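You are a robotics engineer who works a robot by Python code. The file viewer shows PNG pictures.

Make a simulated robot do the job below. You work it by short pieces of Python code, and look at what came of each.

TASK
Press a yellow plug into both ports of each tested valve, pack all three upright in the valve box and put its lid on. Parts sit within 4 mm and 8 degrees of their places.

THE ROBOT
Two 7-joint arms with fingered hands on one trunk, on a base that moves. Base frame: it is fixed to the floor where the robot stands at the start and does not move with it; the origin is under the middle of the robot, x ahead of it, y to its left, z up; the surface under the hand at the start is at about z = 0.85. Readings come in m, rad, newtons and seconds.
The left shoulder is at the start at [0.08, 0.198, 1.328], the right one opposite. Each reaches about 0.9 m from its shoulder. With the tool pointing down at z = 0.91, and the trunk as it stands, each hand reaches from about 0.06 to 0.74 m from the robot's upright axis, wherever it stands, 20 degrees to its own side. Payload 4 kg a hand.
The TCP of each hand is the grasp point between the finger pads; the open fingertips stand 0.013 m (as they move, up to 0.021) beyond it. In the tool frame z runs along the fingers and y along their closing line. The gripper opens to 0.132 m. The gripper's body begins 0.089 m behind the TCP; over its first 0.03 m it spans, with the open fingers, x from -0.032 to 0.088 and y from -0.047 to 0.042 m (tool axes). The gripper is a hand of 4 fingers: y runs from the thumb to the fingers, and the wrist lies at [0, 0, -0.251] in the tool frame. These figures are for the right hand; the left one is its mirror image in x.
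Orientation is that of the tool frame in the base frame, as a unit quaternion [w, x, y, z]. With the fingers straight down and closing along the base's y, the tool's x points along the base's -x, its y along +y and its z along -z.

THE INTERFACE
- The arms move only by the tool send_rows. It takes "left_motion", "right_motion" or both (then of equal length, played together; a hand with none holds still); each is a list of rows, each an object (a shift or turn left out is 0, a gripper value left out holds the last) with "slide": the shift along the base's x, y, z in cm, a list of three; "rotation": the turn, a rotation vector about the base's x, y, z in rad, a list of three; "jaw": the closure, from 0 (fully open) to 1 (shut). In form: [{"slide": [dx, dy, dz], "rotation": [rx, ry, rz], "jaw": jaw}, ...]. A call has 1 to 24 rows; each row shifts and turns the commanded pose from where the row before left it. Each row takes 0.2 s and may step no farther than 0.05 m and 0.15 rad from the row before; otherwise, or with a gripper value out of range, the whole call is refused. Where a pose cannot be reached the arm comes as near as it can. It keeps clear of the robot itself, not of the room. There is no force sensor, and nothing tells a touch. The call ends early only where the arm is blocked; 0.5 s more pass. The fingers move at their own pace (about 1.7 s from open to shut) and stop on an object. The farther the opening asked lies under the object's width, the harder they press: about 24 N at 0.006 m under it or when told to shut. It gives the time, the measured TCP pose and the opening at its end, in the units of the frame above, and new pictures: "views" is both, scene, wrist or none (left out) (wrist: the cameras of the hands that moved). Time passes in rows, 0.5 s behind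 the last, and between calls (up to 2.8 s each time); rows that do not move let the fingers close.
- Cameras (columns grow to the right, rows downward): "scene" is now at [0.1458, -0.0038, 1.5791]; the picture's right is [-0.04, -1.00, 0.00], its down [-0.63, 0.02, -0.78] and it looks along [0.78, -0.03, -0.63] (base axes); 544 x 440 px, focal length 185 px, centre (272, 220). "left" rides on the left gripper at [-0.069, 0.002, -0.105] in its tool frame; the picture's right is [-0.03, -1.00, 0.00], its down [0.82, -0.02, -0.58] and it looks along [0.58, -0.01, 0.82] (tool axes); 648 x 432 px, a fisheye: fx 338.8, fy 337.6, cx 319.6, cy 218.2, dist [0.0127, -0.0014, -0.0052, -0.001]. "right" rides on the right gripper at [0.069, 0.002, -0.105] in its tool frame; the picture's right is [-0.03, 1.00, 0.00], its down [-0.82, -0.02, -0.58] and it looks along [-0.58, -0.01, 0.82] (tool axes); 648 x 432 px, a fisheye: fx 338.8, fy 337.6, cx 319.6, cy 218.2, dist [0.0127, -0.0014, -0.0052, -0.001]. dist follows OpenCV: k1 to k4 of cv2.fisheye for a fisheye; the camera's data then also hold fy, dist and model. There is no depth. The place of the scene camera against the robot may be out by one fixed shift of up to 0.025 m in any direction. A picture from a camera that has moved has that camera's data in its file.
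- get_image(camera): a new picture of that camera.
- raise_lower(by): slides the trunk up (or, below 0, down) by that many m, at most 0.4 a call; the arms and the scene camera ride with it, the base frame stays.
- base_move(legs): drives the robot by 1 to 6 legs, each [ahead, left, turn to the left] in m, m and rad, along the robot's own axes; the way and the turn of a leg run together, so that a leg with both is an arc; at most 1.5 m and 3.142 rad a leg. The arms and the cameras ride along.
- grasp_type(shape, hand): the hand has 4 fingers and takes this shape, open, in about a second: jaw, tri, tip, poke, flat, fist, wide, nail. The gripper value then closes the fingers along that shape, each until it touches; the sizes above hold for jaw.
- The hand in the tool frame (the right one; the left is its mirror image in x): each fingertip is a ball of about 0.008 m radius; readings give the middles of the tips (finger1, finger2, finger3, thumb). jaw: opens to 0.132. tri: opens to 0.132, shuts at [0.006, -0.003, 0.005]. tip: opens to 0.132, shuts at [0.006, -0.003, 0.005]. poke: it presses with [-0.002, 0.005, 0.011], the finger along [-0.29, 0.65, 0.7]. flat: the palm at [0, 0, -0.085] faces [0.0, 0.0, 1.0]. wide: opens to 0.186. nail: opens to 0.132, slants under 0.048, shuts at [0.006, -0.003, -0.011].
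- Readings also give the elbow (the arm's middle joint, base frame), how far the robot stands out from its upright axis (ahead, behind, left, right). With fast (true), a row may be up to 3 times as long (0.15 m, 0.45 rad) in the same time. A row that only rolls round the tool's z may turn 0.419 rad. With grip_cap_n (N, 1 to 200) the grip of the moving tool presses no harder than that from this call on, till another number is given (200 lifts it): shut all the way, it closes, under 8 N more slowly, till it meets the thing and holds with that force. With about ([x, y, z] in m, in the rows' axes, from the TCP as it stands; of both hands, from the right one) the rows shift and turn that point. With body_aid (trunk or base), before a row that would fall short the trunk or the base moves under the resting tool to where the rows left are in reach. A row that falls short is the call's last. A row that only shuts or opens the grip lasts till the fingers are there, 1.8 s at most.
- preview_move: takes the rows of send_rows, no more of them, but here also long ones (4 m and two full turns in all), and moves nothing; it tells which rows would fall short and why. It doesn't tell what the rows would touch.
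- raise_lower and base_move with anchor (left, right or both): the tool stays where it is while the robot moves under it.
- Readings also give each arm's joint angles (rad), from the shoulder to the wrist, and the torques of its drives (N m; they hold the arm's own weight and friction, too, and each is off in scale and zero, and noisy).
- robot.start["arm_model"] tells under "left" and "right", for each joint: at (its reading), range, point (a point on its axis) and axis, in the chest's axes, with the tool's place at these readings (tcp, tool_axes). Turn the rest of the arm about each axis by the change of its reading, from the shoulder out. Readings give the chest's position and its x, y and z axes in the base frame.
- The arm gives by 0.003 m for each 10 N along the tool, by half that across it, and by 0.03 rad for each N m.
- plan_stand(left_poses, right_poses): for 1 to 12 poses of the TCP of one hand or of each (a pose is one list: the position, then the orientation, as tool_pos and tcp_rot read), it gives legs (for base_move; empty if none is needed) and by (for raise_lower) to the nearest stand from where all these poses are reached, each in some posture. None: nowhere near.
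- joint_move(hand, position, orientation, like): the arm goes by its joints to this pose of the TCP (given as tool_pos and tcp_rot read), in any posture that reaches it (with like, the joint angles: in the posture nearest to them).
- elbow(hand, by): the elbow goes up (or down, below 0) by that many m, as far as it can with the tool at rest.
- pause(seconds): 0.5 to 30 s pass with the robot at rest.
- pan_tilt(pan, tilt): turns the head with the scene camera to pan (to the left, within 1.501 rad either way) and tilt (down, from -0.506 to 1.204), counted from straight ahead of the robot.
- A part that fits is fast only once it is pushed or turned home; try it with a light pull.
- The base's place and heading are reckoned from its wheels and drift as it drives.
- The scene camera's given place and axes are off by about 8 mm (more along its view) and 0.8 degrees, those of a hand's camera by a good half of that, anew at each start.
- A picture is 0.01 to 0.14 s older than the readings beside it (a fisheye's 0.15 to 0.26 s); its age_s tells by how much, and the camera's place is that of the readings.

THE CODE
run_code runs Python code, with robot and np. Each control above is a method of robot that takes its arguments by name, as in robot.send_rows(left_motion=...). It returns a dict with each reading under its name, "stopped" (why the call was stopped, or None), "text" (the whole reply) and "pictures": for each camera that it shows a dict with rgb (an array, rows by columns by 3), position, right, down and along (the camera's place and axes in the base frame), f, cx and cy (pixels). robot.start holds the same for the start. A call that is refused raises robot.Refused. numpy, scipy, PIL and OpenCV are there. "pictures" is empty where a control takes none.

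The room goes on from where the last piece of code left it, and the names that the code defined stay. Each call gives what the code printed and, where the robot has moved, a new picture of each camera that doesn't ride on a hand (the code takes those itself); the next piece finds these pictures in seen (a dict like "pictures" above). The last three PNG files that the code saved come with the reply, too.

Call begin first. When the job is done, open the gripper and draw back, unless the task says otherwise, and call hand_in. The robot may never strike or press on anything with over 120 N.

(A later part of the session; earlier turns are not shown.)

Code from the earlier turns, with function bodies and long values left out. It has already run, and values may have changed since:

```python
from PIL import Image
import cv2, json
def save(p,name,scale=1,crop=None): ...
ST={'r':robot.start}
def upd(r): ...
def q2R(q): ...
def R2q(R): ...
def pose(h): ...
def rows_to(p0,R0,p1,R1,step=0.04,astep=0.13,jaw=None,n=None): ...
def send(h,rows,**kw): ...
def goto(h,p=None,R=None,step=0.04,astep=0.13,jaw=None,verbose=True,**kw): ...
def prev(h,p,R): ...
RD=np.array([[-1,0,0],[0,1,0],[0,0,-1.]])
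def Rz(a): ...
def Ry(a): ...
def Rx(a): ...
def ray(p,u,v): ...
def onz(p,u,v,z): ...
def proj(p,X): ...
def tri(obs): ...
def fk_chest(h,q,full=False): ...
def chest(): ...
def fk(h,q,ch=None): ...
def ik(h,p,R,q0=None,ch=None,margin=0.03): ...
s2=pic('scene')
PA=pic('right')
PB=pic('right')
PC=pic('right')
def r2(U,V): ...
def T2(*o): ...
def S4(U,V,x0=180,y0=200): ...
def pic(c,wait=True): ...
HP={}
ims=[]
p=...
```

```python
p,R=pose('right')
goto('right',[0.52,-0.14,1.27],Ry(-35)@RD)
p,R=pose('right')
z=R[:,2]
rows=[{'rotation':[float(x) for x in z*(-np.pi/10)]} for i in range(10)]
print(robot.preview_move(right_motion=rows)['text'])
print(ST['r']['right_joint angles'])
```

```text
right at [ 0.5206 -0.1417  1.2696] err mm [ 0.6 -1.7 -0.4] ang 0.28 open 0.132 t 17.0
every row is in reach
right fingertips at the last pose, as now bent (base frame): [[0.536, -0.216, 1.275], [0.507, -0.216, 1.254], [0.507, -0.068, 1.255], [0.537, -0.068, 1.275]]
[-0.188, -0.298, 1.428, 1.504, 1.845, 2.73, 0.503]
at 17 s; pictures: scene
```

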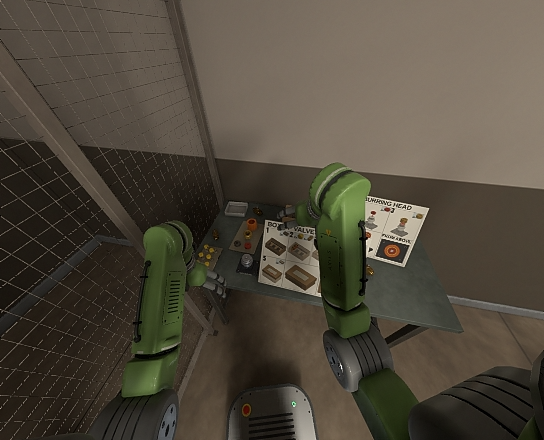

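```python
send('right',rows)
p,R=pose('right'); print(p,ST['r']['right_joint angles'])
RF=RD@Rz(180)
prev('right',[0.78,-0.2,1.25],Ry(-40)@RF)
for tgt in [[0.78,-0.2,1.25],[0.8,-0.05,1.22]]:
    q,e=ik('right',np.array(tgt),Ry(-40)@RF); print(q,e, fk_chest('right',q,True)[2]+chest()[0])
```

```text
[ 0.5182 -0.1416  1.2688] [-0.188, -0.428, 1.597, 1.395, 2.005, 2.545, -2.473]
every row is in reach
right fingertips at the last pose, as now bent (base frame): [[0.798, -0.275, 1.258], [0.77, -0.274, 1.235], [0.77, -0.126, 1.235], [0.797, -0.127, 1.258]]
[ 0.0055  0.6163  0.7863  0.7848  2.5838  1.7979 -2.1368] 3.834013033644711e-06 [[ 0.0798 -0.1969  1.5254]
 [ 0.08   -0.1969  1.4253]
 [ 0.1772 -0.1974  1.2884]
 [ 0.3488 -0.1984  1.296 ]
 [ 0.4493 -0.1989  1.3232]
 [ 0.6184 -0.1999  1.4435]
 [ 0.6635 -0.1999  1.3899]]
[-0.2574  0.775   0.5893  0.6783  2.4855  1.6304 -1.8251] 5.587702759101781e-06 [[ 0.0798 -0.1969  1.5254]
 [ 0.08   -0.1969  1.4253]
 [ 0.1937 -0.167   1.3054]
 [ 0.3599 -0.1232  1.3065]
 [ 0.4598 -0.0969  1.3189]
 [ 0.6385 -0.0499  1.4135]
 [ 0.6835 -0.0499  1.3599]]
at 20 s; pictures: scene
```

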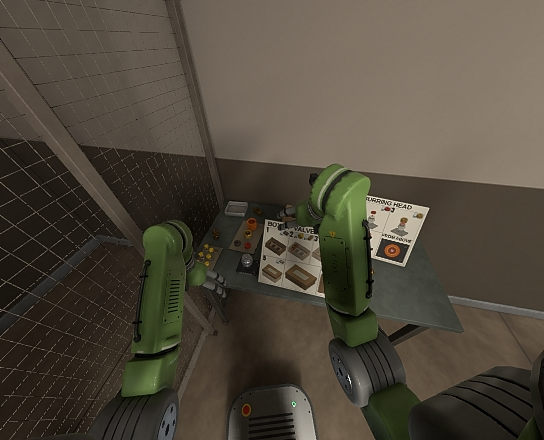

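```python
goto('right',[0.76,-0.22,1.25],Ry(-40)@RF)
PD=pic('right'); save(PD,'a.png',2); print(PD['position'],PD['along'],PD['down'])
goto('right',[0.8,0.0,1.22],Ry(-40)@RF)
PE=pic('right'); save(PE,'b.png',2)
```

```text
right at [ 0.7609 -0.2199  1.2497] err mm [ 0.9  0.1 -0.3] ang 0.32 open 0.132 t 22.1
[ 0.7481 -0.2227  1.376 ] [ 0.0793  0.0168 -0.9967] [-0.9967  0.0189 -0.0789]
right at [0.7999 0.0007 1.2214] err mm [-0.1  0.7  1.4] ang 0.36 open 0.132 t 24.4
at 25 s; pictures: scene, a.png, b.png
```

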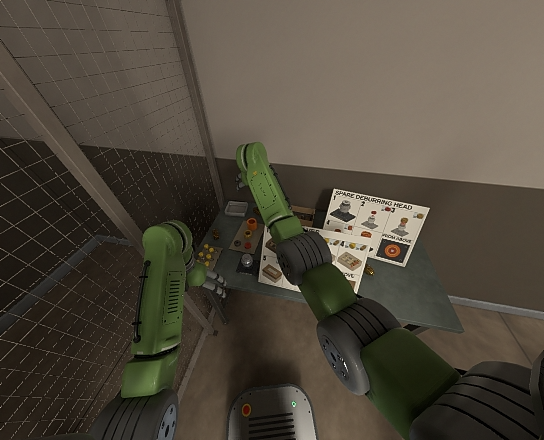

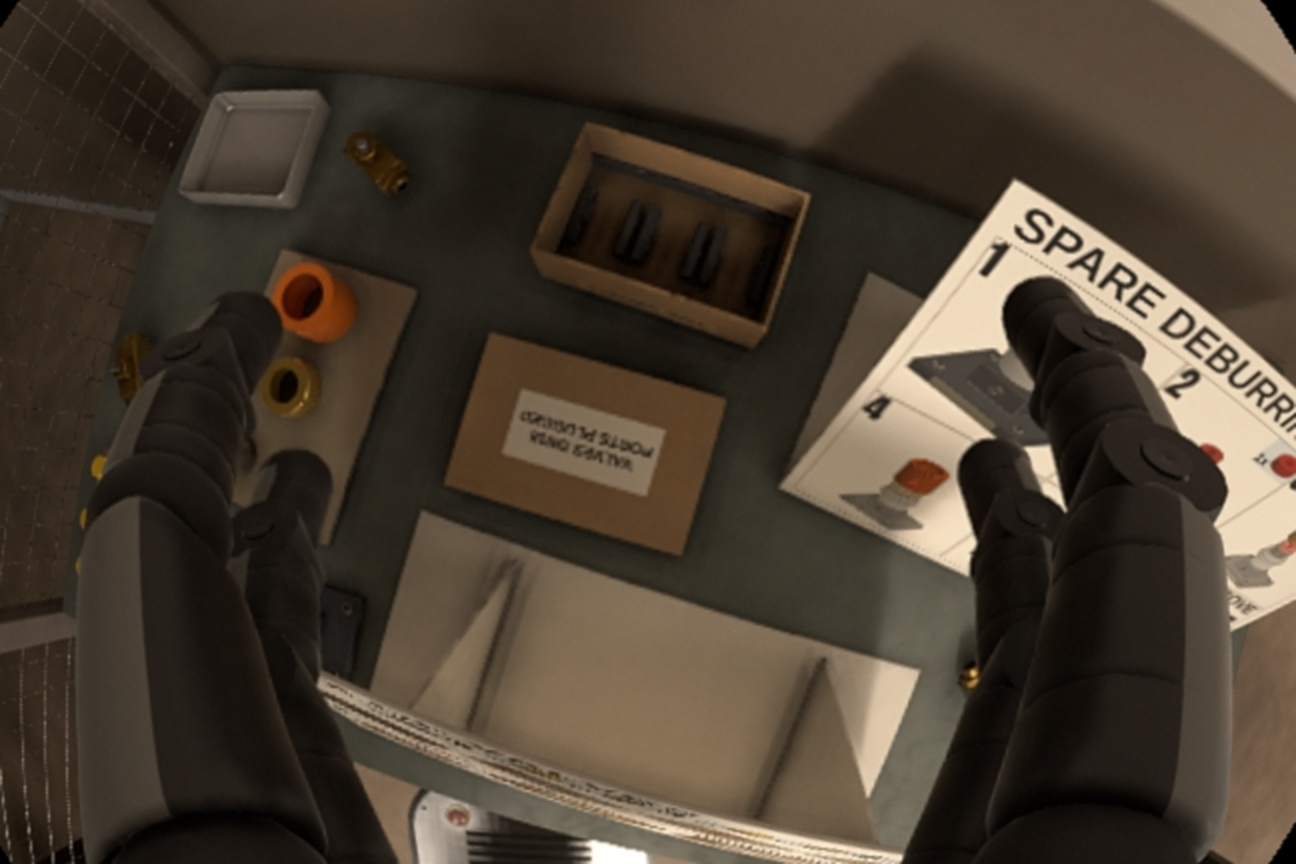

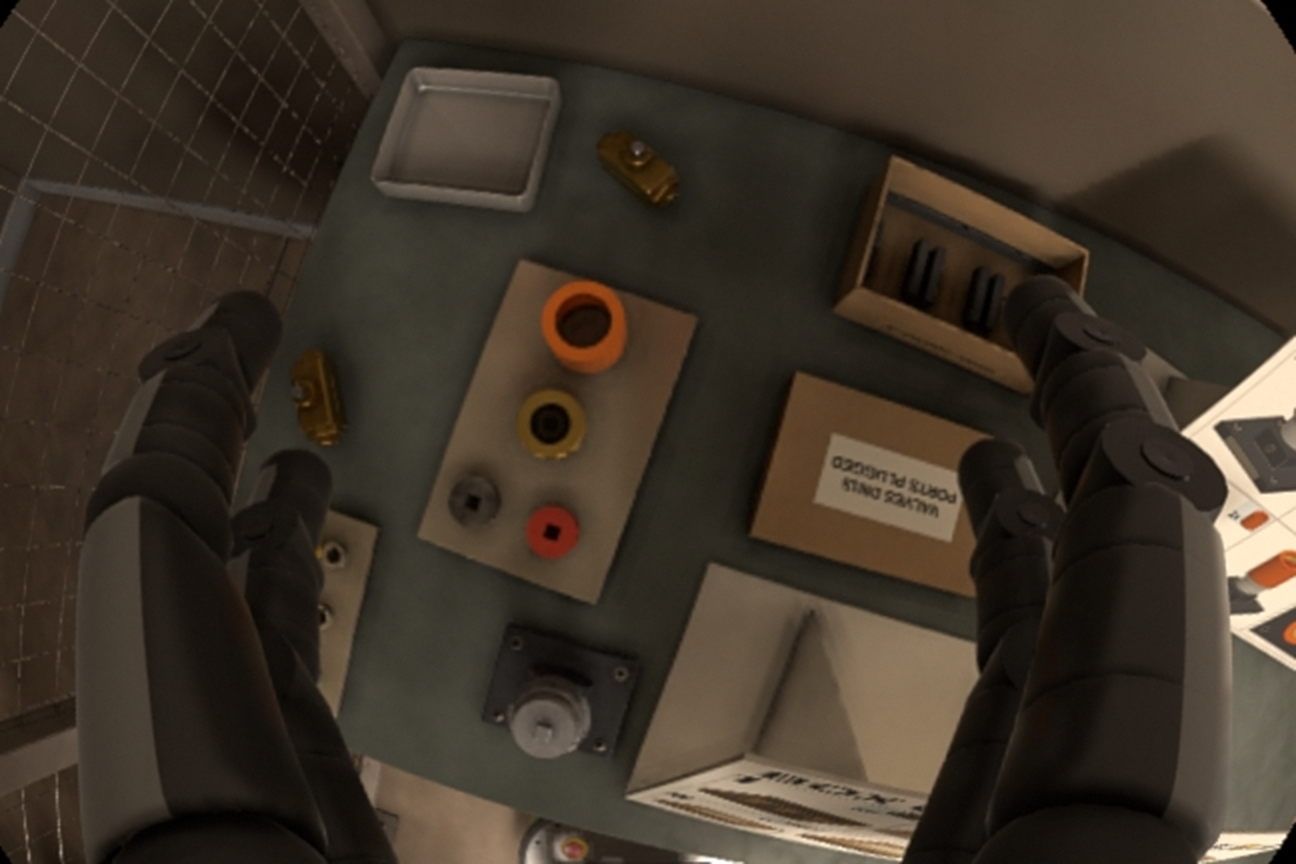

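```python
from PIL import ImageDraw
def ortho(p,c,size,z,res=0.001,ang=0,grid=0.05,gamma=0.7,label=True):
    # image up = +x' , image left = +y' ; frame rotated by ang (deg); c=center in rotated frame coordinates
    W=int(size[1]/res);H=int(size[0]/res)
    xs=c[0]+size[0]/2-(np.arange(H)+.5)*res; ys=c[1]+size[1]/2-(np.arange(W)+.5)*res
    X,Y=np.meshgrid(xs,ys,indexing='ij')
    P=np.stack([X.ravel(),Y.ravel(),np.full(X.size,z)],-1)@Rz(ang).T
    uv=proj(p,P).astype(np.float32)
    im=cv2.remap(p['rgb'],uv[:,0].reshape(H,W),uv[:,1].reshape(H,W),cv2.INTER_CUBIC)
    im=(255*(im/255.)**gamma).astype(np.uint8)
    I=Image.fromarray(im);d=ImageDraw.Draw(I,'RGBA')
    if grid:
        for gx in np.arange(np.ceil(xs[-1]/grid),np.floor(xs[0]/grid)+1)*grid:
            r=(c[0]+size[0]/2-gx)/res; d.line([(0,r),(W,r)],fill=(0,255,255,60)); d.text((2,r),'%.3f'%gx,fill=(0,255,255,255))
        for gy in np.arange(np.ceil(ys[-1]/grid),np.floor(ys[0]/grid)+1)*grid:
            r=(c[1]+size[1]/2-gy)/res; d.line([(r,0),(r,H)],fill=(0,255,255,60)); d.text((r+2,2),'%.3f'%gy,fill=(0,255,255,255))
    return np.array(I)
TA=-17.3
save(ortho(PD,(0.78,-0.02),(0.8,1.3),0.85,ang=TA),'a.png')
save(ortho(PE,(0.78,0.2),(0.8,0.9),0.85,res=0.0008,ang=TA),'b.png')
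def d2(U,V): return ((U+.5)/2-.5,(V+.5)/2-.5)
def TT(*o):
    X,e=tri([(p,*d2(U,V)) for p,U,V in o]); return Rz(-TA)@X,e
print('box BL top',TT((PD,587,124),(PE,893,157)))
print('box BR top',TT((PD,810,194),(PE,1088,252)))
print('box FL top',TT((PD,531,246),(PE,857,288)))
print('lid BL top',TT((PD,491,333),(PE,797,373)))
print('lid FL top',TT((PD,444,484),(PE,752,536)))
print('sheet base BL',TT((PD,422,511),(PE,709,564)))
print('board BR',TT((PD,417,290),(PE,697,317)))
print('valveM stem',TT((PD,362,146),(PE,637,150)))
print('tray FR',TT((PD,294,204),(PE,528,207)))
```

```text
box BL top (array([1.0281, 0.1322, 0.9231]), [array([-0. ,  0.7]), array([ 0. , -0.7])])
box BR top (array([ 1.0186, -0.0424,  0.9208]), [array([-0.2,  1.4]), array([ 0.2, -1.3])])
box FL top (array([0.9191, 0.1395, 0.9251]), [array([-0.2,  1.8]), array([ 0.2, -2. ])])
lid BL top (array([0.858 , 0.1588, 0.8866]), [array([-0.1,  1. ]), array([ 0.1, -1.1])])
lid FL top (array([0.7395, 0.1589, 0.8883]), [array([-0.1,  0.7]), array([ 0.1, -0.9])])
sheet base BL (array([0.7112, 0.1787, 0.8613]), [array([-0.2,  0.8]), array([ 0.1, -0.9])])
board BR (array([0.8806, 0.2372, 0.8678]), [array([-0. ,  0.4]), array([ 0. , -0.5])])
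valveM stem (array([0.9772, 0.3108, 0.9142]), [array([-0. ,  0.7]), array([ 0. , -0.9])])
tray FR (array([0.9303, 0.385 , 0.8699]), [array([-0. ,  0.5]), array([ 0. , -0.6])])
at 25 s; pictures: a.png, b.png
```

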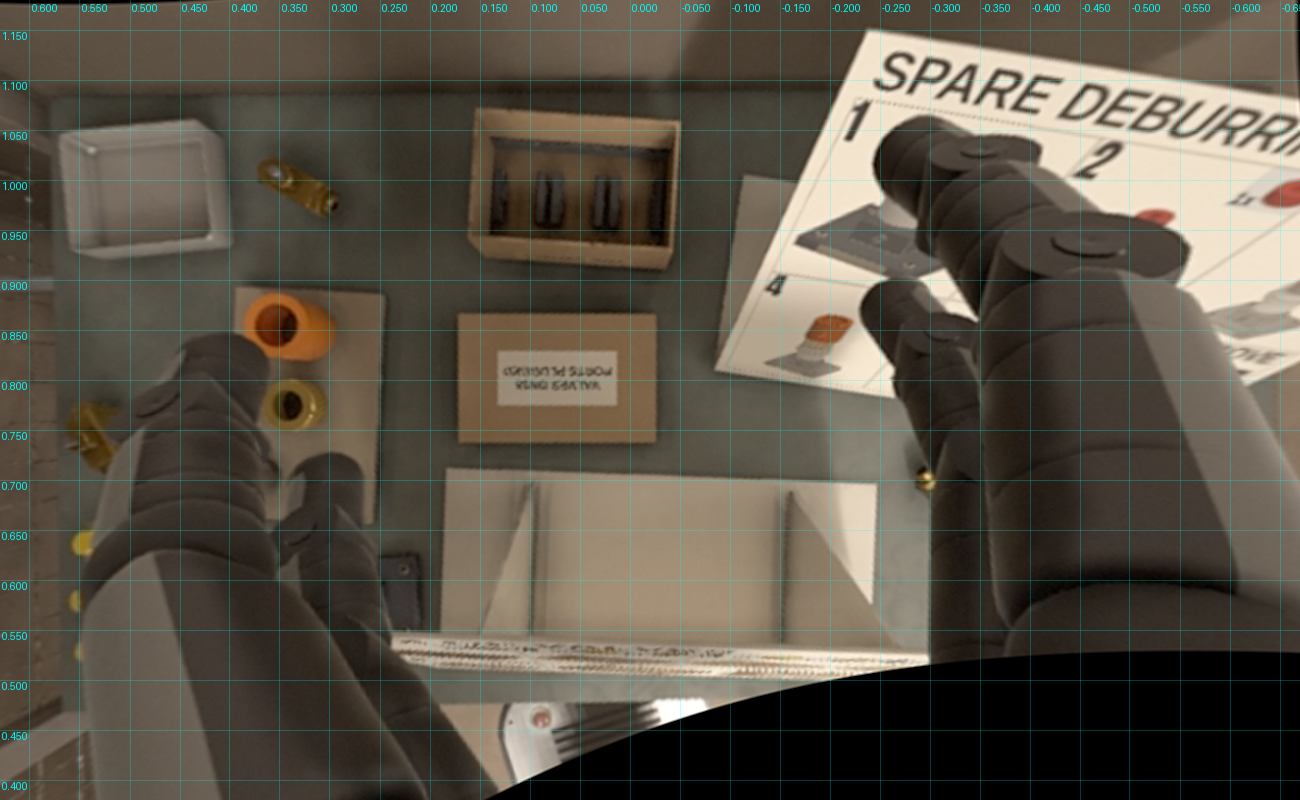

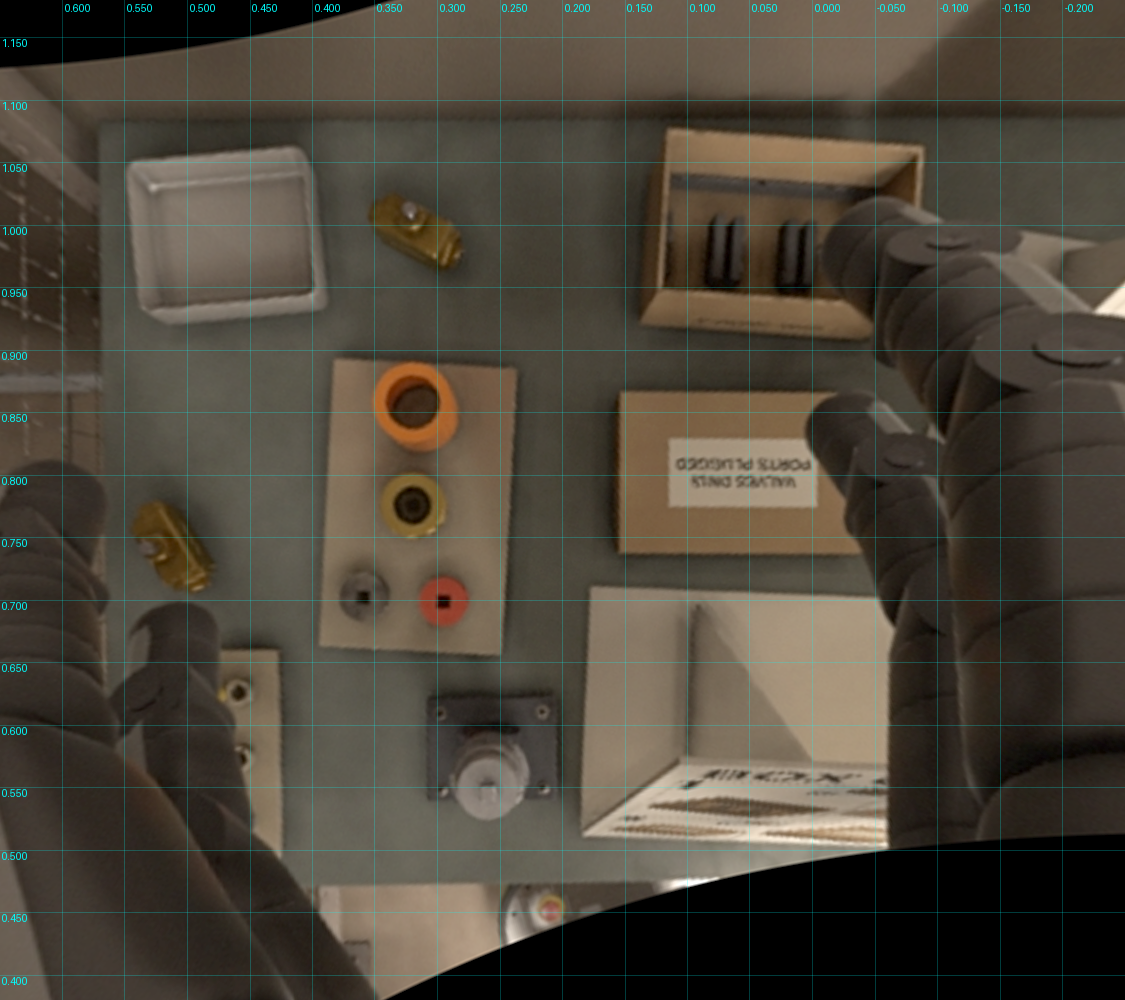

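```python
def B(x,y,z): return Rz(TA)@np.array([x,y,z])
goto('right',[0.55,-0.3,1.25],Ry(-40)@RF)
goto('right',B(0.62,-0.42,1.23),Rz(TA-20)@Ry(-40)@RF)
PF=pic('right'); save(PF,'a.png',2)
prev('left',B(0.58,0.44,1.05),Rz(TA+15)@Ry(-30)@RD)
```

```text
right at [ 0.5496 -0.3024  1.2519] err mm [-0.4 -2.4  1.9] ang 0.26 open 0.132 t 27.4
right at [ 0.4659 -0.5847  1.2285] err mm [-1.1542  0.672  -1.5   ] ang 0.23 open 0.132 t 30.0
every row is in reach
left fingertips at the last pose, as now bent (base frame): [[0.705, 0.322, 1.055], [0.674, 0.323, 1.037], [0.668, 0.175, 1.037], [0.699, 0.174, 1.055]]
at 31 s; pictures: scene, a.png
```

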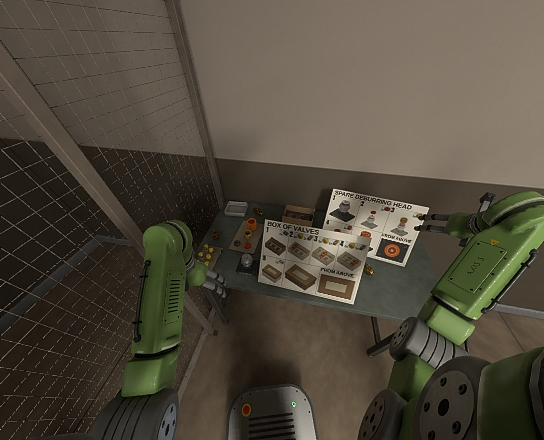

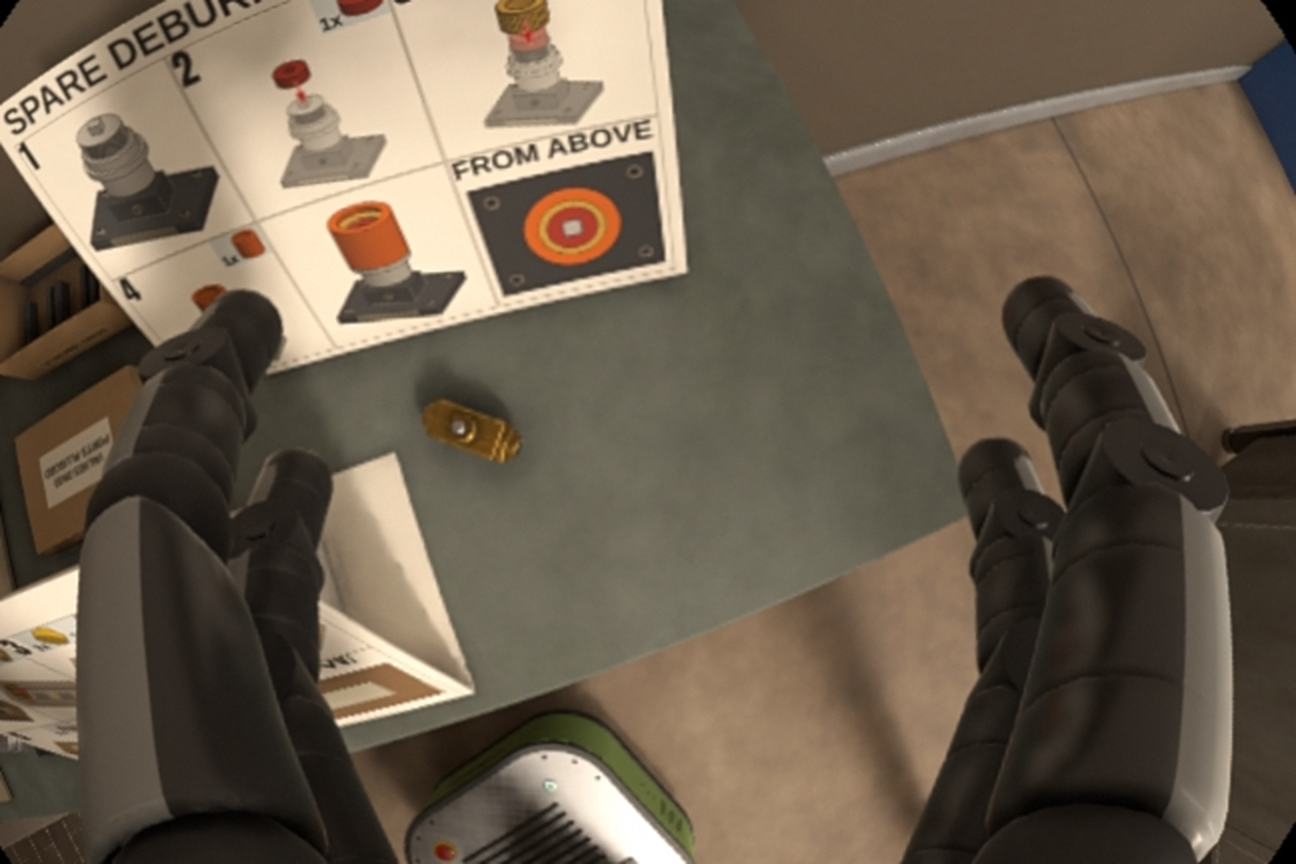

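```python
print(Rz(-TA)@onz(PF,*d2(470,432),0.87))
goto('left',B(0.58,0.44,1.05),Rz(TA+15)@Ry(-30)@RD)
PG=pic('left'); save(PG,'a.png',2)
goto('left',B(0.54,0.46,0.97),Rz(TA+15)@Ry(-40)@RD)
PH=pic('left'); save(PH,'b.png',2)
```

```text
[ 0.6907 -0.3083  0.87  ]
left at [0.6862 0.2458 1.052 ] err mm [ 1.5938 -1.8173  2.    ] ang 0.34 open 0.1318 t 32.4
left at [0.6544 0.2757 0.9825] err mm [ 2.0367 -2.9075 12.5   ] ang 1.83 open 0.1318 t 34.8
at 35 s; pictures: scene, a.png, b.png
```

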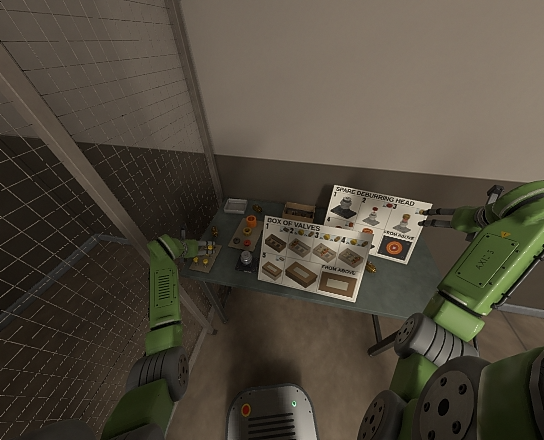

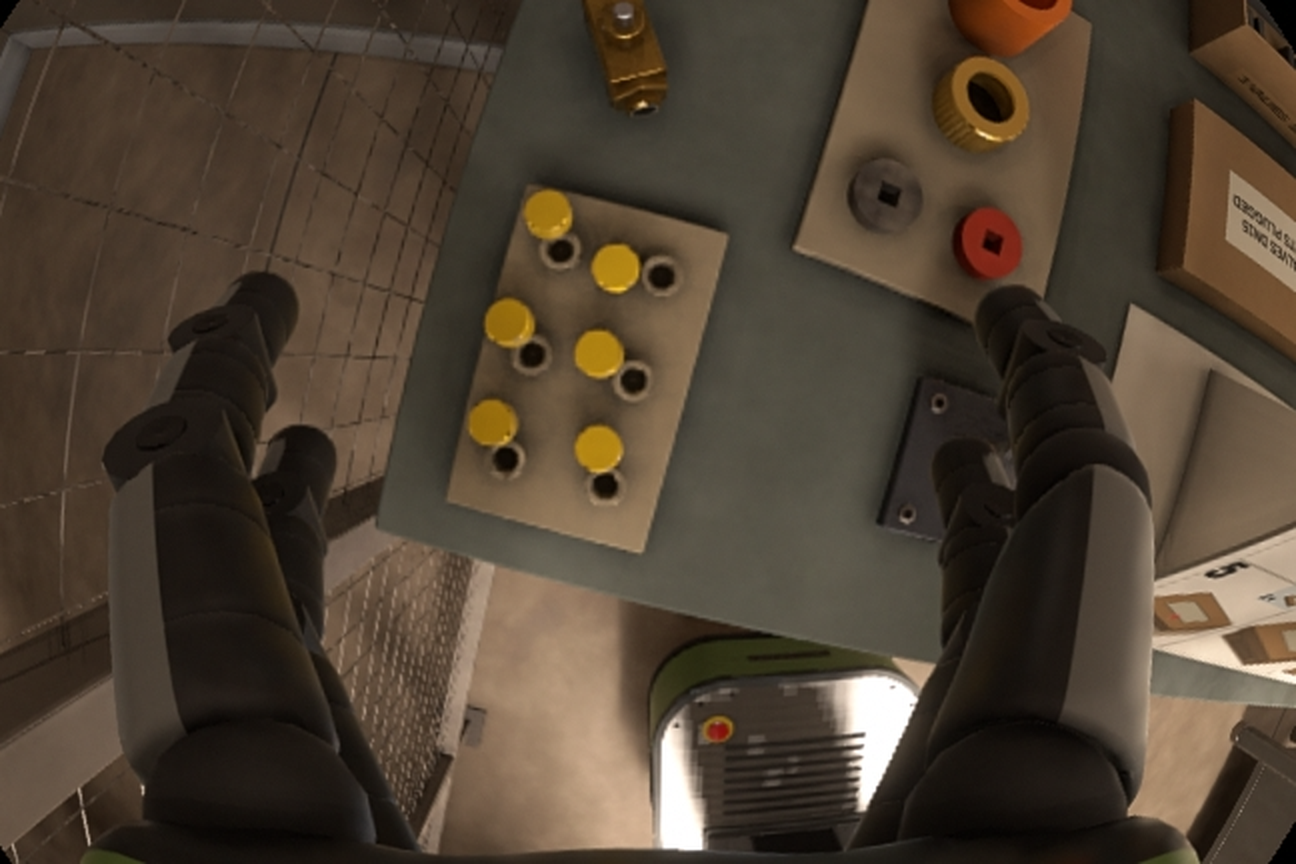

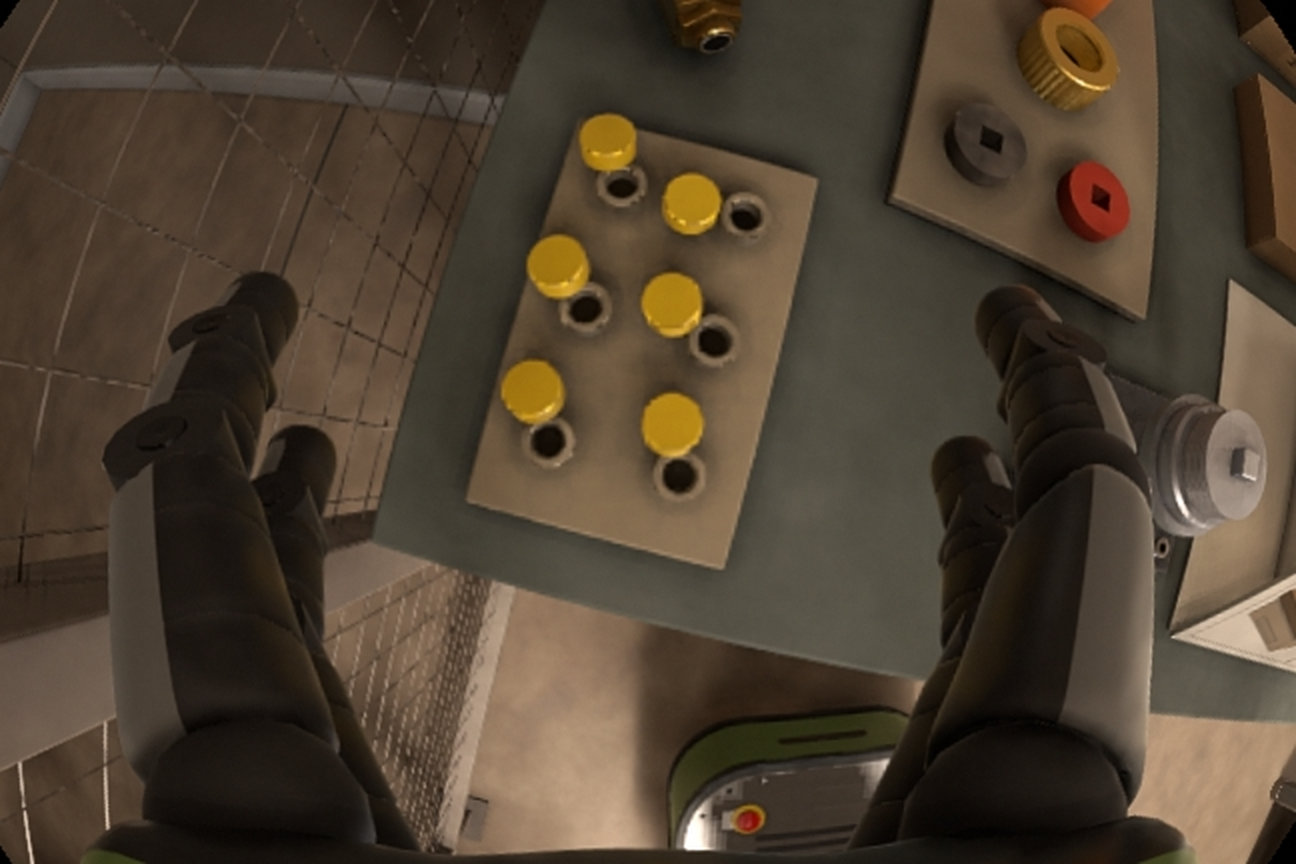

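```python
print(ST['r']['text'])
prev('left',B(0.54,0.46,0.97),Rz(TA+15)@Ry(-40)@RD)
pl=[((548,213),(608,138)),((616,267),(692,200)),((509,321),(558,263)),((599,353),(672,301)),((493,422),(533,389)),((599,447),(673,422))]
rg=[((560,251),(621,186)),((660,275),(745,215)),((532,356),(585,308)),((632,381),(714,340)),((506,460),(548,442)),((605,486),(679,477))]
for a,b in pl: print('plug',TT((PG,*a),(PH,*b)))
for a,b in rg: print('ring',TT((PG,*a),(PH,*b)))
print('board',TT((PG,642,551),(PH,724,569)),TT((PG,447,500),(PH,467,501)),TT((PG,727,234),(PH,818,178)))
print('table corner',TT((PG,376,528),(PH,372,541)))
save(np.rot90(PB['rgb'],2),'a.png',7,(30,280,170,400))
save(PH,'b.png',6,(220,0,430,290))
```

```text
t: 35.3
left_tool_pos: [0.6548, 0.2757, 0.9824]
left_tcp_rot: [0.327, 0.019, 0.945, -0.007]
left_opening: 0.1318
left_shape: jaw
left_fingertips: [[-0.0182, 0.0744, 0.0041], [0.0174, 0.0743, 0.0051], [0.0186, -0.0739, 0.0058], [-0.0175, -0.0738, 0.0049]]
left_joint angles: [0.202, -0.007, 0.62, 1.283, 2.873, 1.478, -2.243]
left_joint torques: [-0.5, 12.23, 12.34, 6.75, 0.14, -0.39, 0.01]
left_elbow: [0.2005, 0.2241, 1.1182]
right_tool_pos: [0.4668, -0.5834, 1.2289]
right_tcp_rot: [0.108, 0.891, -0.299, 0.323]
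right_opening: 0.132
right_shape: jaw
right_fingertips: [[0.0184, 0.0745, 0.0044], [-0.0176, 0.0742, 0.0047], [-0.0187, -0.0745, 0.0055], [0.0182, -0.0745, 0.0048]]
right_joint angles: [0.846, -0.068, 1.314, 1.187, 2.515, 2.166, -2.457]
right_joint torques: [0.15, 11.04, 14.22, 5.66, 0.09, -0.32, 0.05]
right_elbow: [0.185, -0.3174, 1.2171]
trunk travel left (down, up): [-0.812, 0.028]
robot x, y, heading: [-0.0018, 0.0009, -0.001]
stands out: [0.687, 0.275, 0.359, 0.667]
chest position: [0.003, -0.0003, 1.403]
chest axes: [[1.0, 0.0, -0.0021], [0.0, 1.0, 0.0006], [0.0021, -0.0006, 1.0]]
head pan, tilt: [-0.099, 0.799]
every row is in reach
left fingertips at the last pose, as now bent (base frame): [[0.672, 0.352, 0.977], [0.644, 0.353, 0.954], [0.638, 0.205, 0.954], [0.666, 0.204, 0.977]]
plug (array([0.65  , 0.4989, 0.8765]), [array([0.3, 0.1]), array([-0.3, -0.1])])
plug (array([0.6342, 0.4623, 0.8759]), [array([0.4, 0.2]), array([-0.5, -0.3])])
plug (array([0.5982, 0.5024, 0.8722]), [array([0.4, 0.1]), array([-0.5, -0.2])])
plug (array([0.5951, 0.4589, 0.8748]), [array([0.4, 0.2]), array([-0.4, -0.2])])
plug (array([0.5517, 0.4974, 0.8707]), [array([0.3, 0.1]), array([-0.3, -0.2])])
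plug (array([0.5542, 0.4471, 0.8722]), [array([0.6, 0.4]), array([-0.7, -0.5])])
ring (array([0.6358, 0.4898, 0.8672]), [array([0.4, 0.1]), array([-0.4, -0.2])])
ring (array([0.637 , 0.4422, 0.8702]), [array([0.7, 0.4]), array([-0.9, -0.5])])
ring (array([0.5856, 0.4885, 0.8677]), [array([0.3, 0.1]), array([-0.4, -0.2])])
ring (array([0.587 , 0.441 , 0.8698]), [array([0.7, 0.4]), array([-0.8, -0.5])])
ring (array([0.5353, 0.4878, 0.864 ]), [array([0.4, 0.1]), array([-0.5, -0.2])])
ring (array([0.5365, 0.4394, 0.8652]), [array([0.7, 0.5]), array([-0.9, -0.7])])
board (array([0.5081, 0.4128, 0.8546]), [array([0.8, 0.9]), array([-1.1, -1.2])]) (array([0.5044, 0.5141, 0.8483]), [array([0.4, 0.1]), array([-0.5, -0.2])]) (array([0.6665, 0.4174, 0.8617]), [array([0.8, 0.5]), array([-1. , -0.6])])
table corner (array([0.4743, 0.552 , 0.8363]), [array([0.2, 0. ]), array([-0.2, -0. ])])
at 35 s; pictures: scene, a.png, b.png
```

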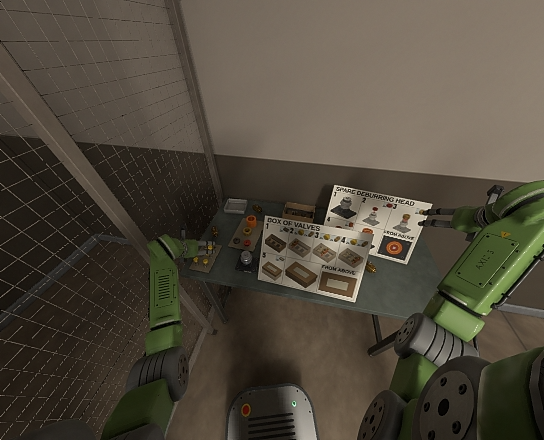

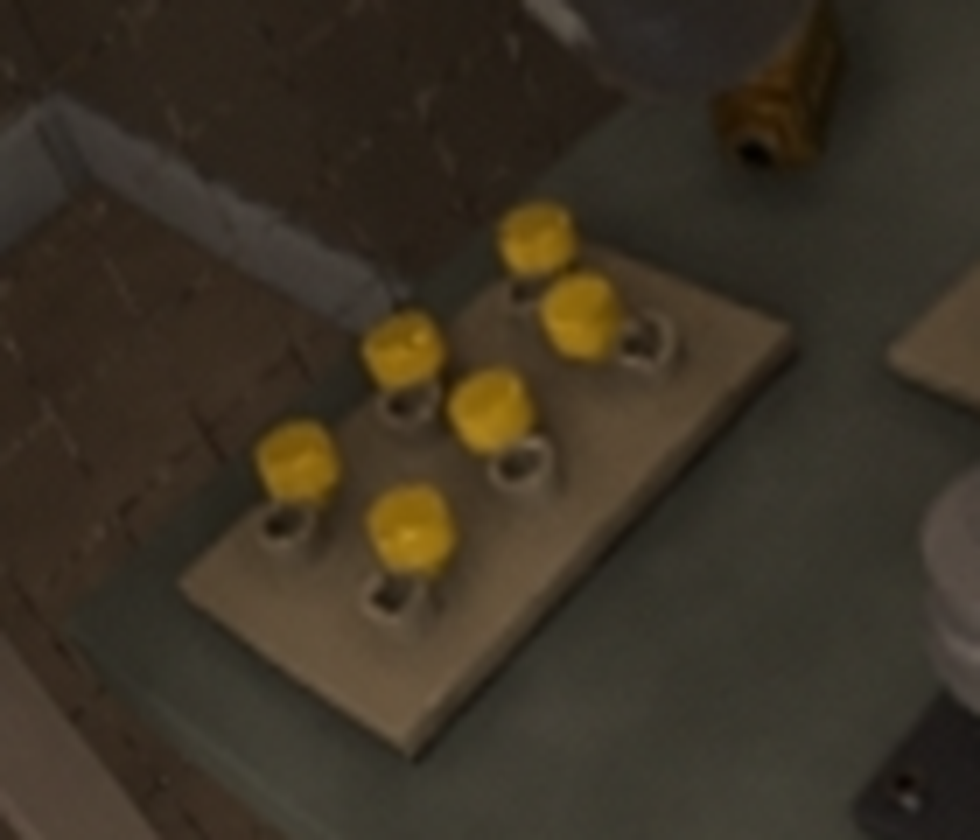

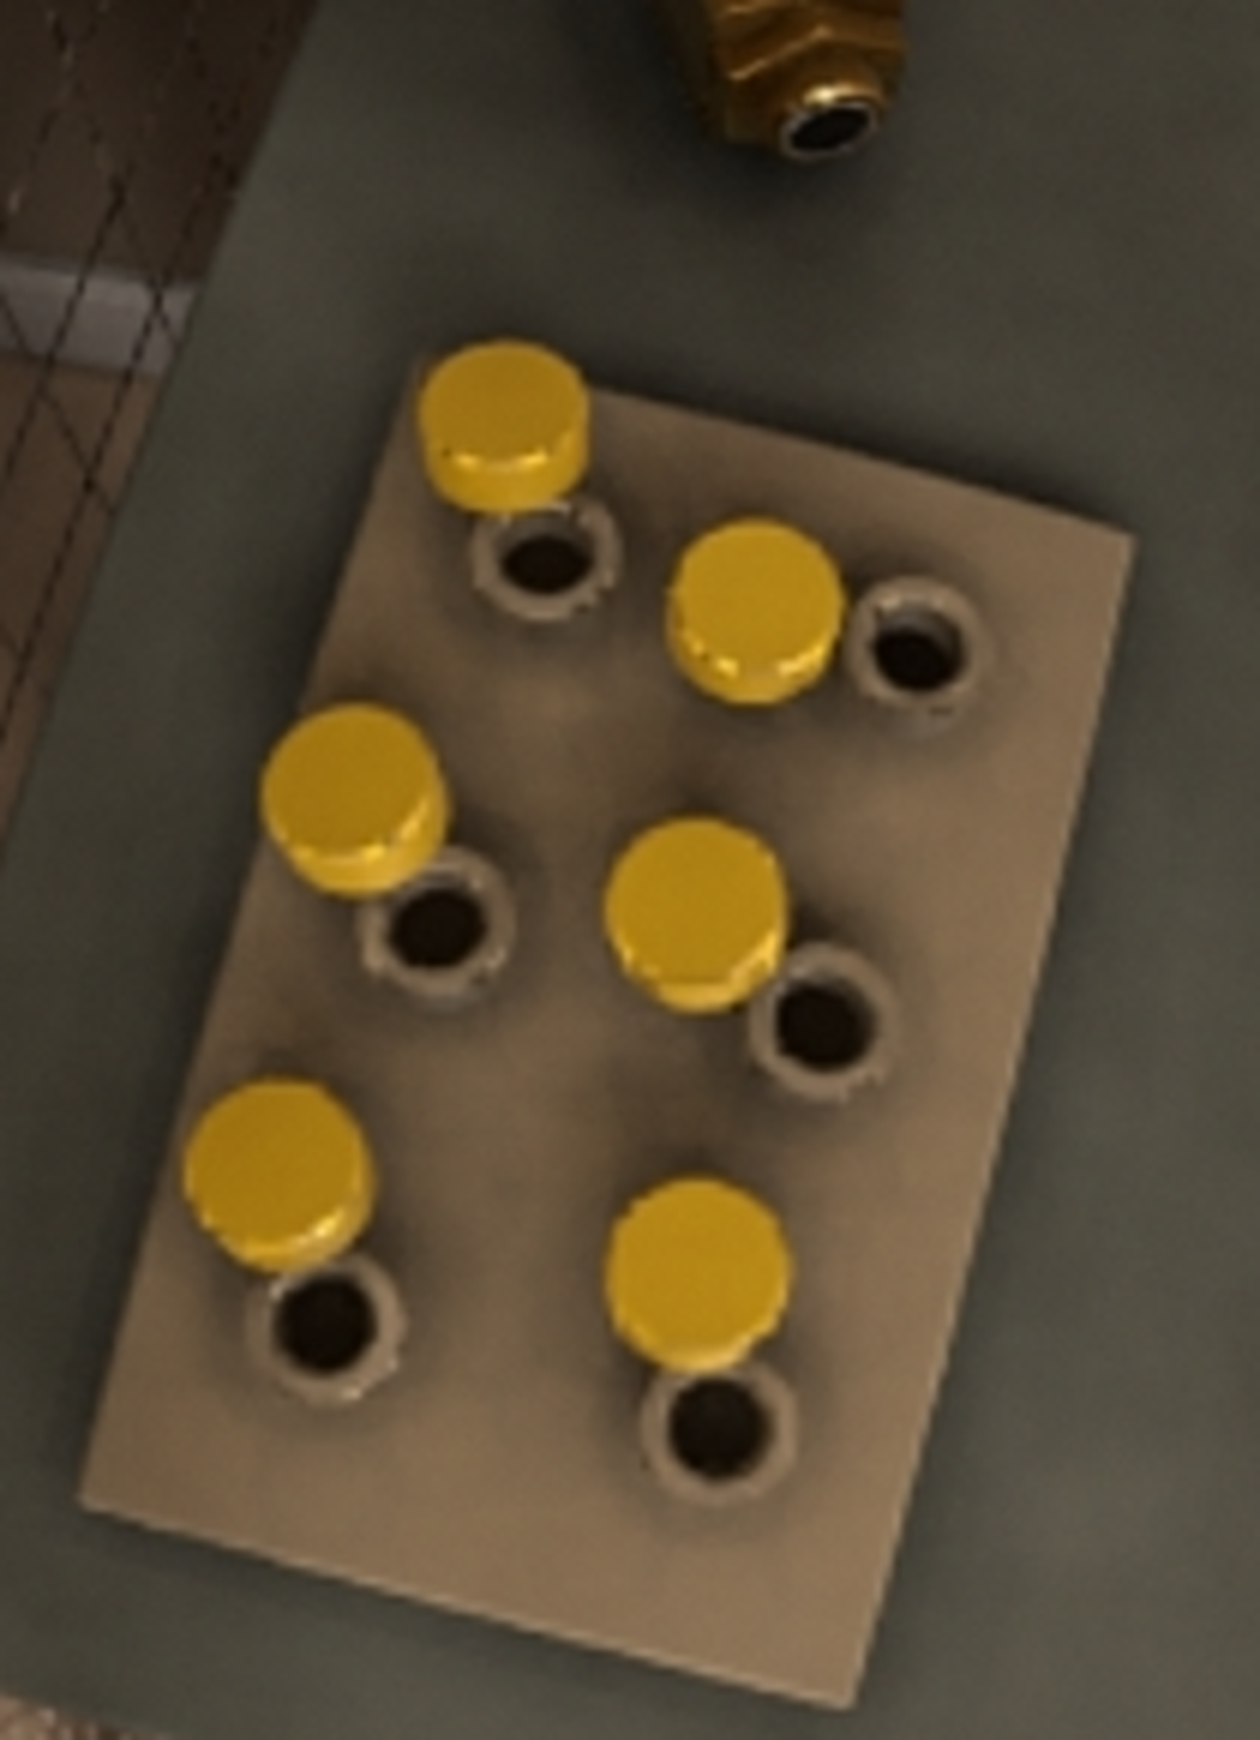

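```python
ALL=[]
GROUP=[0]
def pic(c,wait=True):
    if wait: upd(robot.pause(seconds=0.5))
    p=dict(robot.get_image(camera=c)['pictures'][c])
    p['cam']=c;p['group']=GROUP[0];p['r']=ST['r']
    if c!='scene':
        p['tp'],p['tR']=pose(c)
    ALL.append(p); p['id']=len(ALL)-1
    return p
for c in ['left','right']:
    p=pic(c); Rc=np.stack([p['right'],p['down'],p['along']],1)
    print(c,p['tR'].T@(p['position']-p['tp']),'\n',p['tR'].T@Rc)
print(repr(ST['r']['left_tool_pos']),repr(ST['r']['left_tcp_rot']))
def rollrows(h,deg):
    z=pose(h)[1][:,2]; n=int(np.ceil(abs(deg)/20))
    return [{'rotation':[float(x) for x in z*np.radians(deg)/n]} for i in range(n)]
goto('left',B(0.56,0.42,1.03),Rz(TA+15)@Ry(-20)@RD)
pic('left')
print(ST['r']['left_joint angles'])
print(robot.preview_move(left_motion=rollrows('left',90))['text'])
print(robot.preview_move(left_motion=rollrows('left',180))['text'])
```

```text
left [-0.0692  0.0009 -0.1043] 
 [[-0.0244  0.8162  0.5771]
 [-0.9996 -0.0203 -0.0136]
 [ 0.0006 -0.5774  0.8166]]
right [ 0.0698  0.0039 -0.1067] 
 [[-0.0255 -0.8155 -0.578 ]
 [ 0.9996 -0.0209 -0.0147]
 [-0.     -0.5783  0.8158]]
[0.6547, 0.2757, 0.9824] [0.327, 0.019, 0.945, -0.007]
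left at [0.6606 0.2328 1.0305] err mm [ 1.0365 -1.6696  0.5   ] ang 0.18 open 0.1318 t 37.5
[0.082, 0.237, 0.747, 1.007, 2.515, 2.012, -2.351]
left hand would fall short: row 3, 4, 5 (row 3: joint 4, 7 at its end (1 is at the shoulder); short by 0.001 m and 0.087 rad; another posture of the arm reaches the last pose; with body_aid the robot looks for a place from which the rows are in reach)
left fingertips at the last pose, as now bent (base frame): [[0.729, 0.213, 1.051], [0.731, 0.249, 1.051], [0.592, 0.255, 1.0], [0.59, 0.219, 1.0]]
left hand would fall short: row 3, 4, 5, 6, 7, 8, 9 (row 3: joint 4, 7 at its end (1 is at the shoulder); short by 0.001 m and 0.192 rad; another posture of the arm reaches the last pose; with body_aid the robot looks for a place from which the rows are in reach)
left fingertips at the last pose, as now bent (base frame): [[0.641, 0.161, 1.019], [0.675, 0.16, 1.032], [0.68, 0.308, 1.032], [0.647, 0.309, 1.02]]
at 38 s; pictures: scene
```

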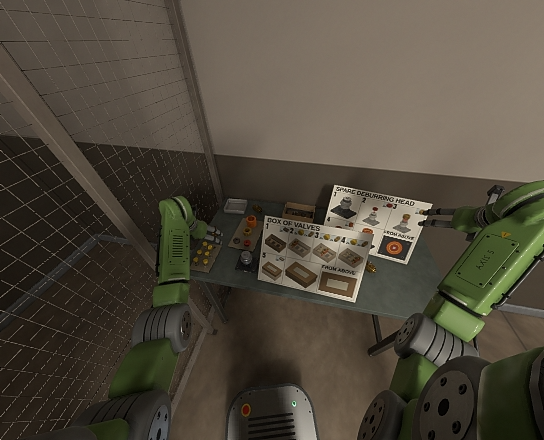

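```python
def reach_ok(h,rows):
    t=robot.preview_move(**{h+'_motion':rows[:24]})['text']
    ok=t.startswith('every row')
    if not ok: print(t.split('\n')[0])
    return ok
def go(h,p,R,step=0.04,astep=0.13,**kw):
    p0,R0=pose(h)
    if R is None: R=R0
    if p is None: p=p0
    if not reach_ok(h,rows_to(p0,R0,p,R,n=12)): print('NOT MOVED'); return None
    return goto(h,p,R,step,astep,**kw)
def mosaic(ps,name,cols=2,scale=1):
    ims=[p['rgb'] if isinstance(p,dict) else p for p in ps]
    while len(ims)%cols: ims.append(np.zeros_like(ims[0]))
    save(np.vstack([np.hstack(ims[i:i+cols]) for i in range(0,len(ims),cols)]),name,scale)
n0=len(ALL)
go('left',B(0.60,0.40,1.02),Rz(TA+15)@Ry(-10)@RD); pic('left')
go('left',B(0.60,0.40,1.02),Rz(TA)@Ry(-10)@RD@Rz(-60)); pic('left')
go('left',B(0.58,0.42,1.0),Rz(TA)@Ry(-10)@RD@Rz(-120)); pic('left')
go('left',B(0.54,0.44,1.0),Rz(TA)@Ry(-5)@RD@Rz(-175)); pic('left')
mosaic(ALL[n0:],'a.png'); print(ST['r']['left_joint angles'])
```

```text
left at [0.6896 0.2033 1.0178] err mm [-2.2064 -0.1794 -2.2   ] ang 0.15 open 0.1318 t 39.0
left at [0.6906 0.2021 1.0198] err mm [-1.2064 -1.3794 -0.2   ] ang 0.36 open 0.1318 t 41.5
left at [0.6783 0.2281 1.0007] err mm [-0.3587 -0.4221  0.7   ] ang 0.04 open 0.1318 t 44.2
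left at [0.6464 0.259  1.0009] err mm [-0.0158 -0.5123  0.9   ] ang 0.48 open 0.1318 t 46.9
[0.127, 0.545, 0.387, 0.929, 2.391, 2.218, 0.281]
at 47 s; pictures: scene, a.png
```

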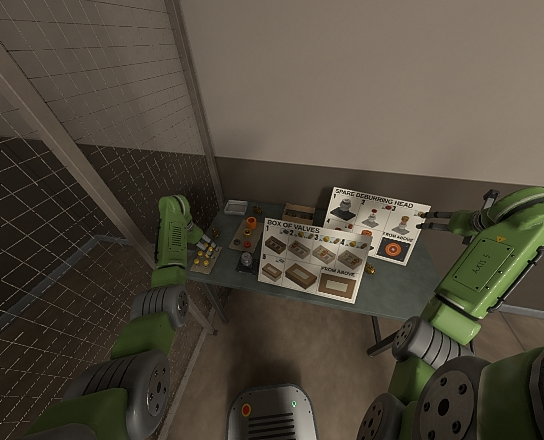

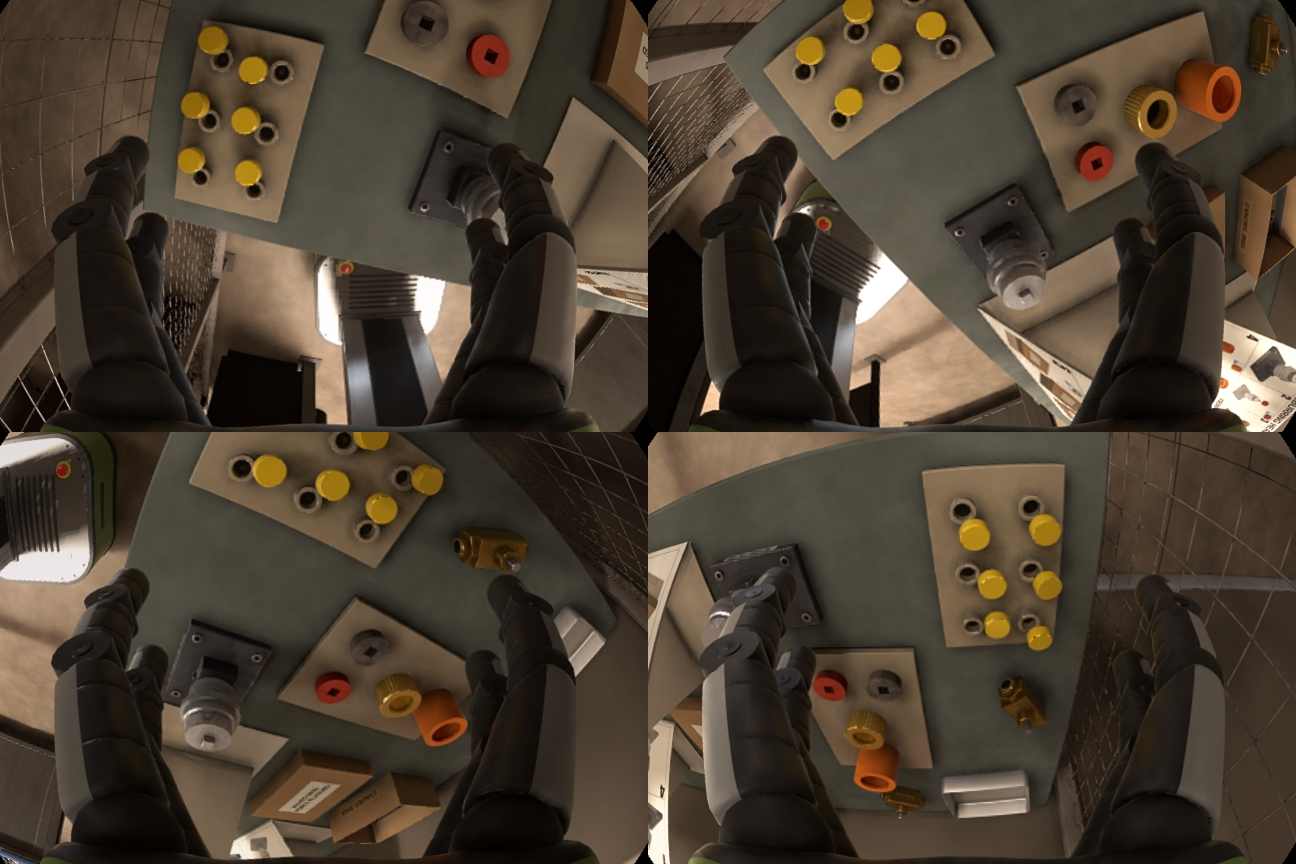

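```python
go('left',B(0.50,0.45,0.98),Rz(TA)@Ry(-25)@RD@Rz(-175)); pic('left')
save(ALL[-1],'a.png',2)
p,R=B(0.51,0.45,0.94),Rz(TA)@Ry(-55)@RD@Rz(-175)
prev('left',p,R)
print(ik('left',p,R)); c,C=chest()
print(ik('left',p,R,ch=(c-[0,0,0.15],C)))
```

```text
left at [0.6092 0.2818 0.9782] err mm [-1.9991  0.8451 -1.8   ] ang 0.28 open 0.1318 t 48.5
left hand would fall short: row 2, 3, 4, 5, 6, 7, 8 (row 2: joint 5 at its end (1 is at the shoulder); short by 0.003 m and 0.035 rad; another posture of the arm reaches the last pose; with body_aid the robot looks for a place from which the rows are in reach)
left fingertips at the last pose, as now bent (base frame): [[0.592, 0.212, 0.918], [0.611, 0.203, 0.948], [0.662, 0.342, 0.958], [0.643, 0.351, 0.929]]
(array([ 0.1271,  0.1793, -0.2113,  1.8504,  2.8323,  1.2035,  0.8632]), np.float64(0.07286402258551991))
(array([ 0.263 ,  0.3566, -0.2112,  2.1403,  2.8323,  1.8505,  0.4942]), np.float64(0.04383338454656511))
at 49 s; pictures: scene, a.png
```

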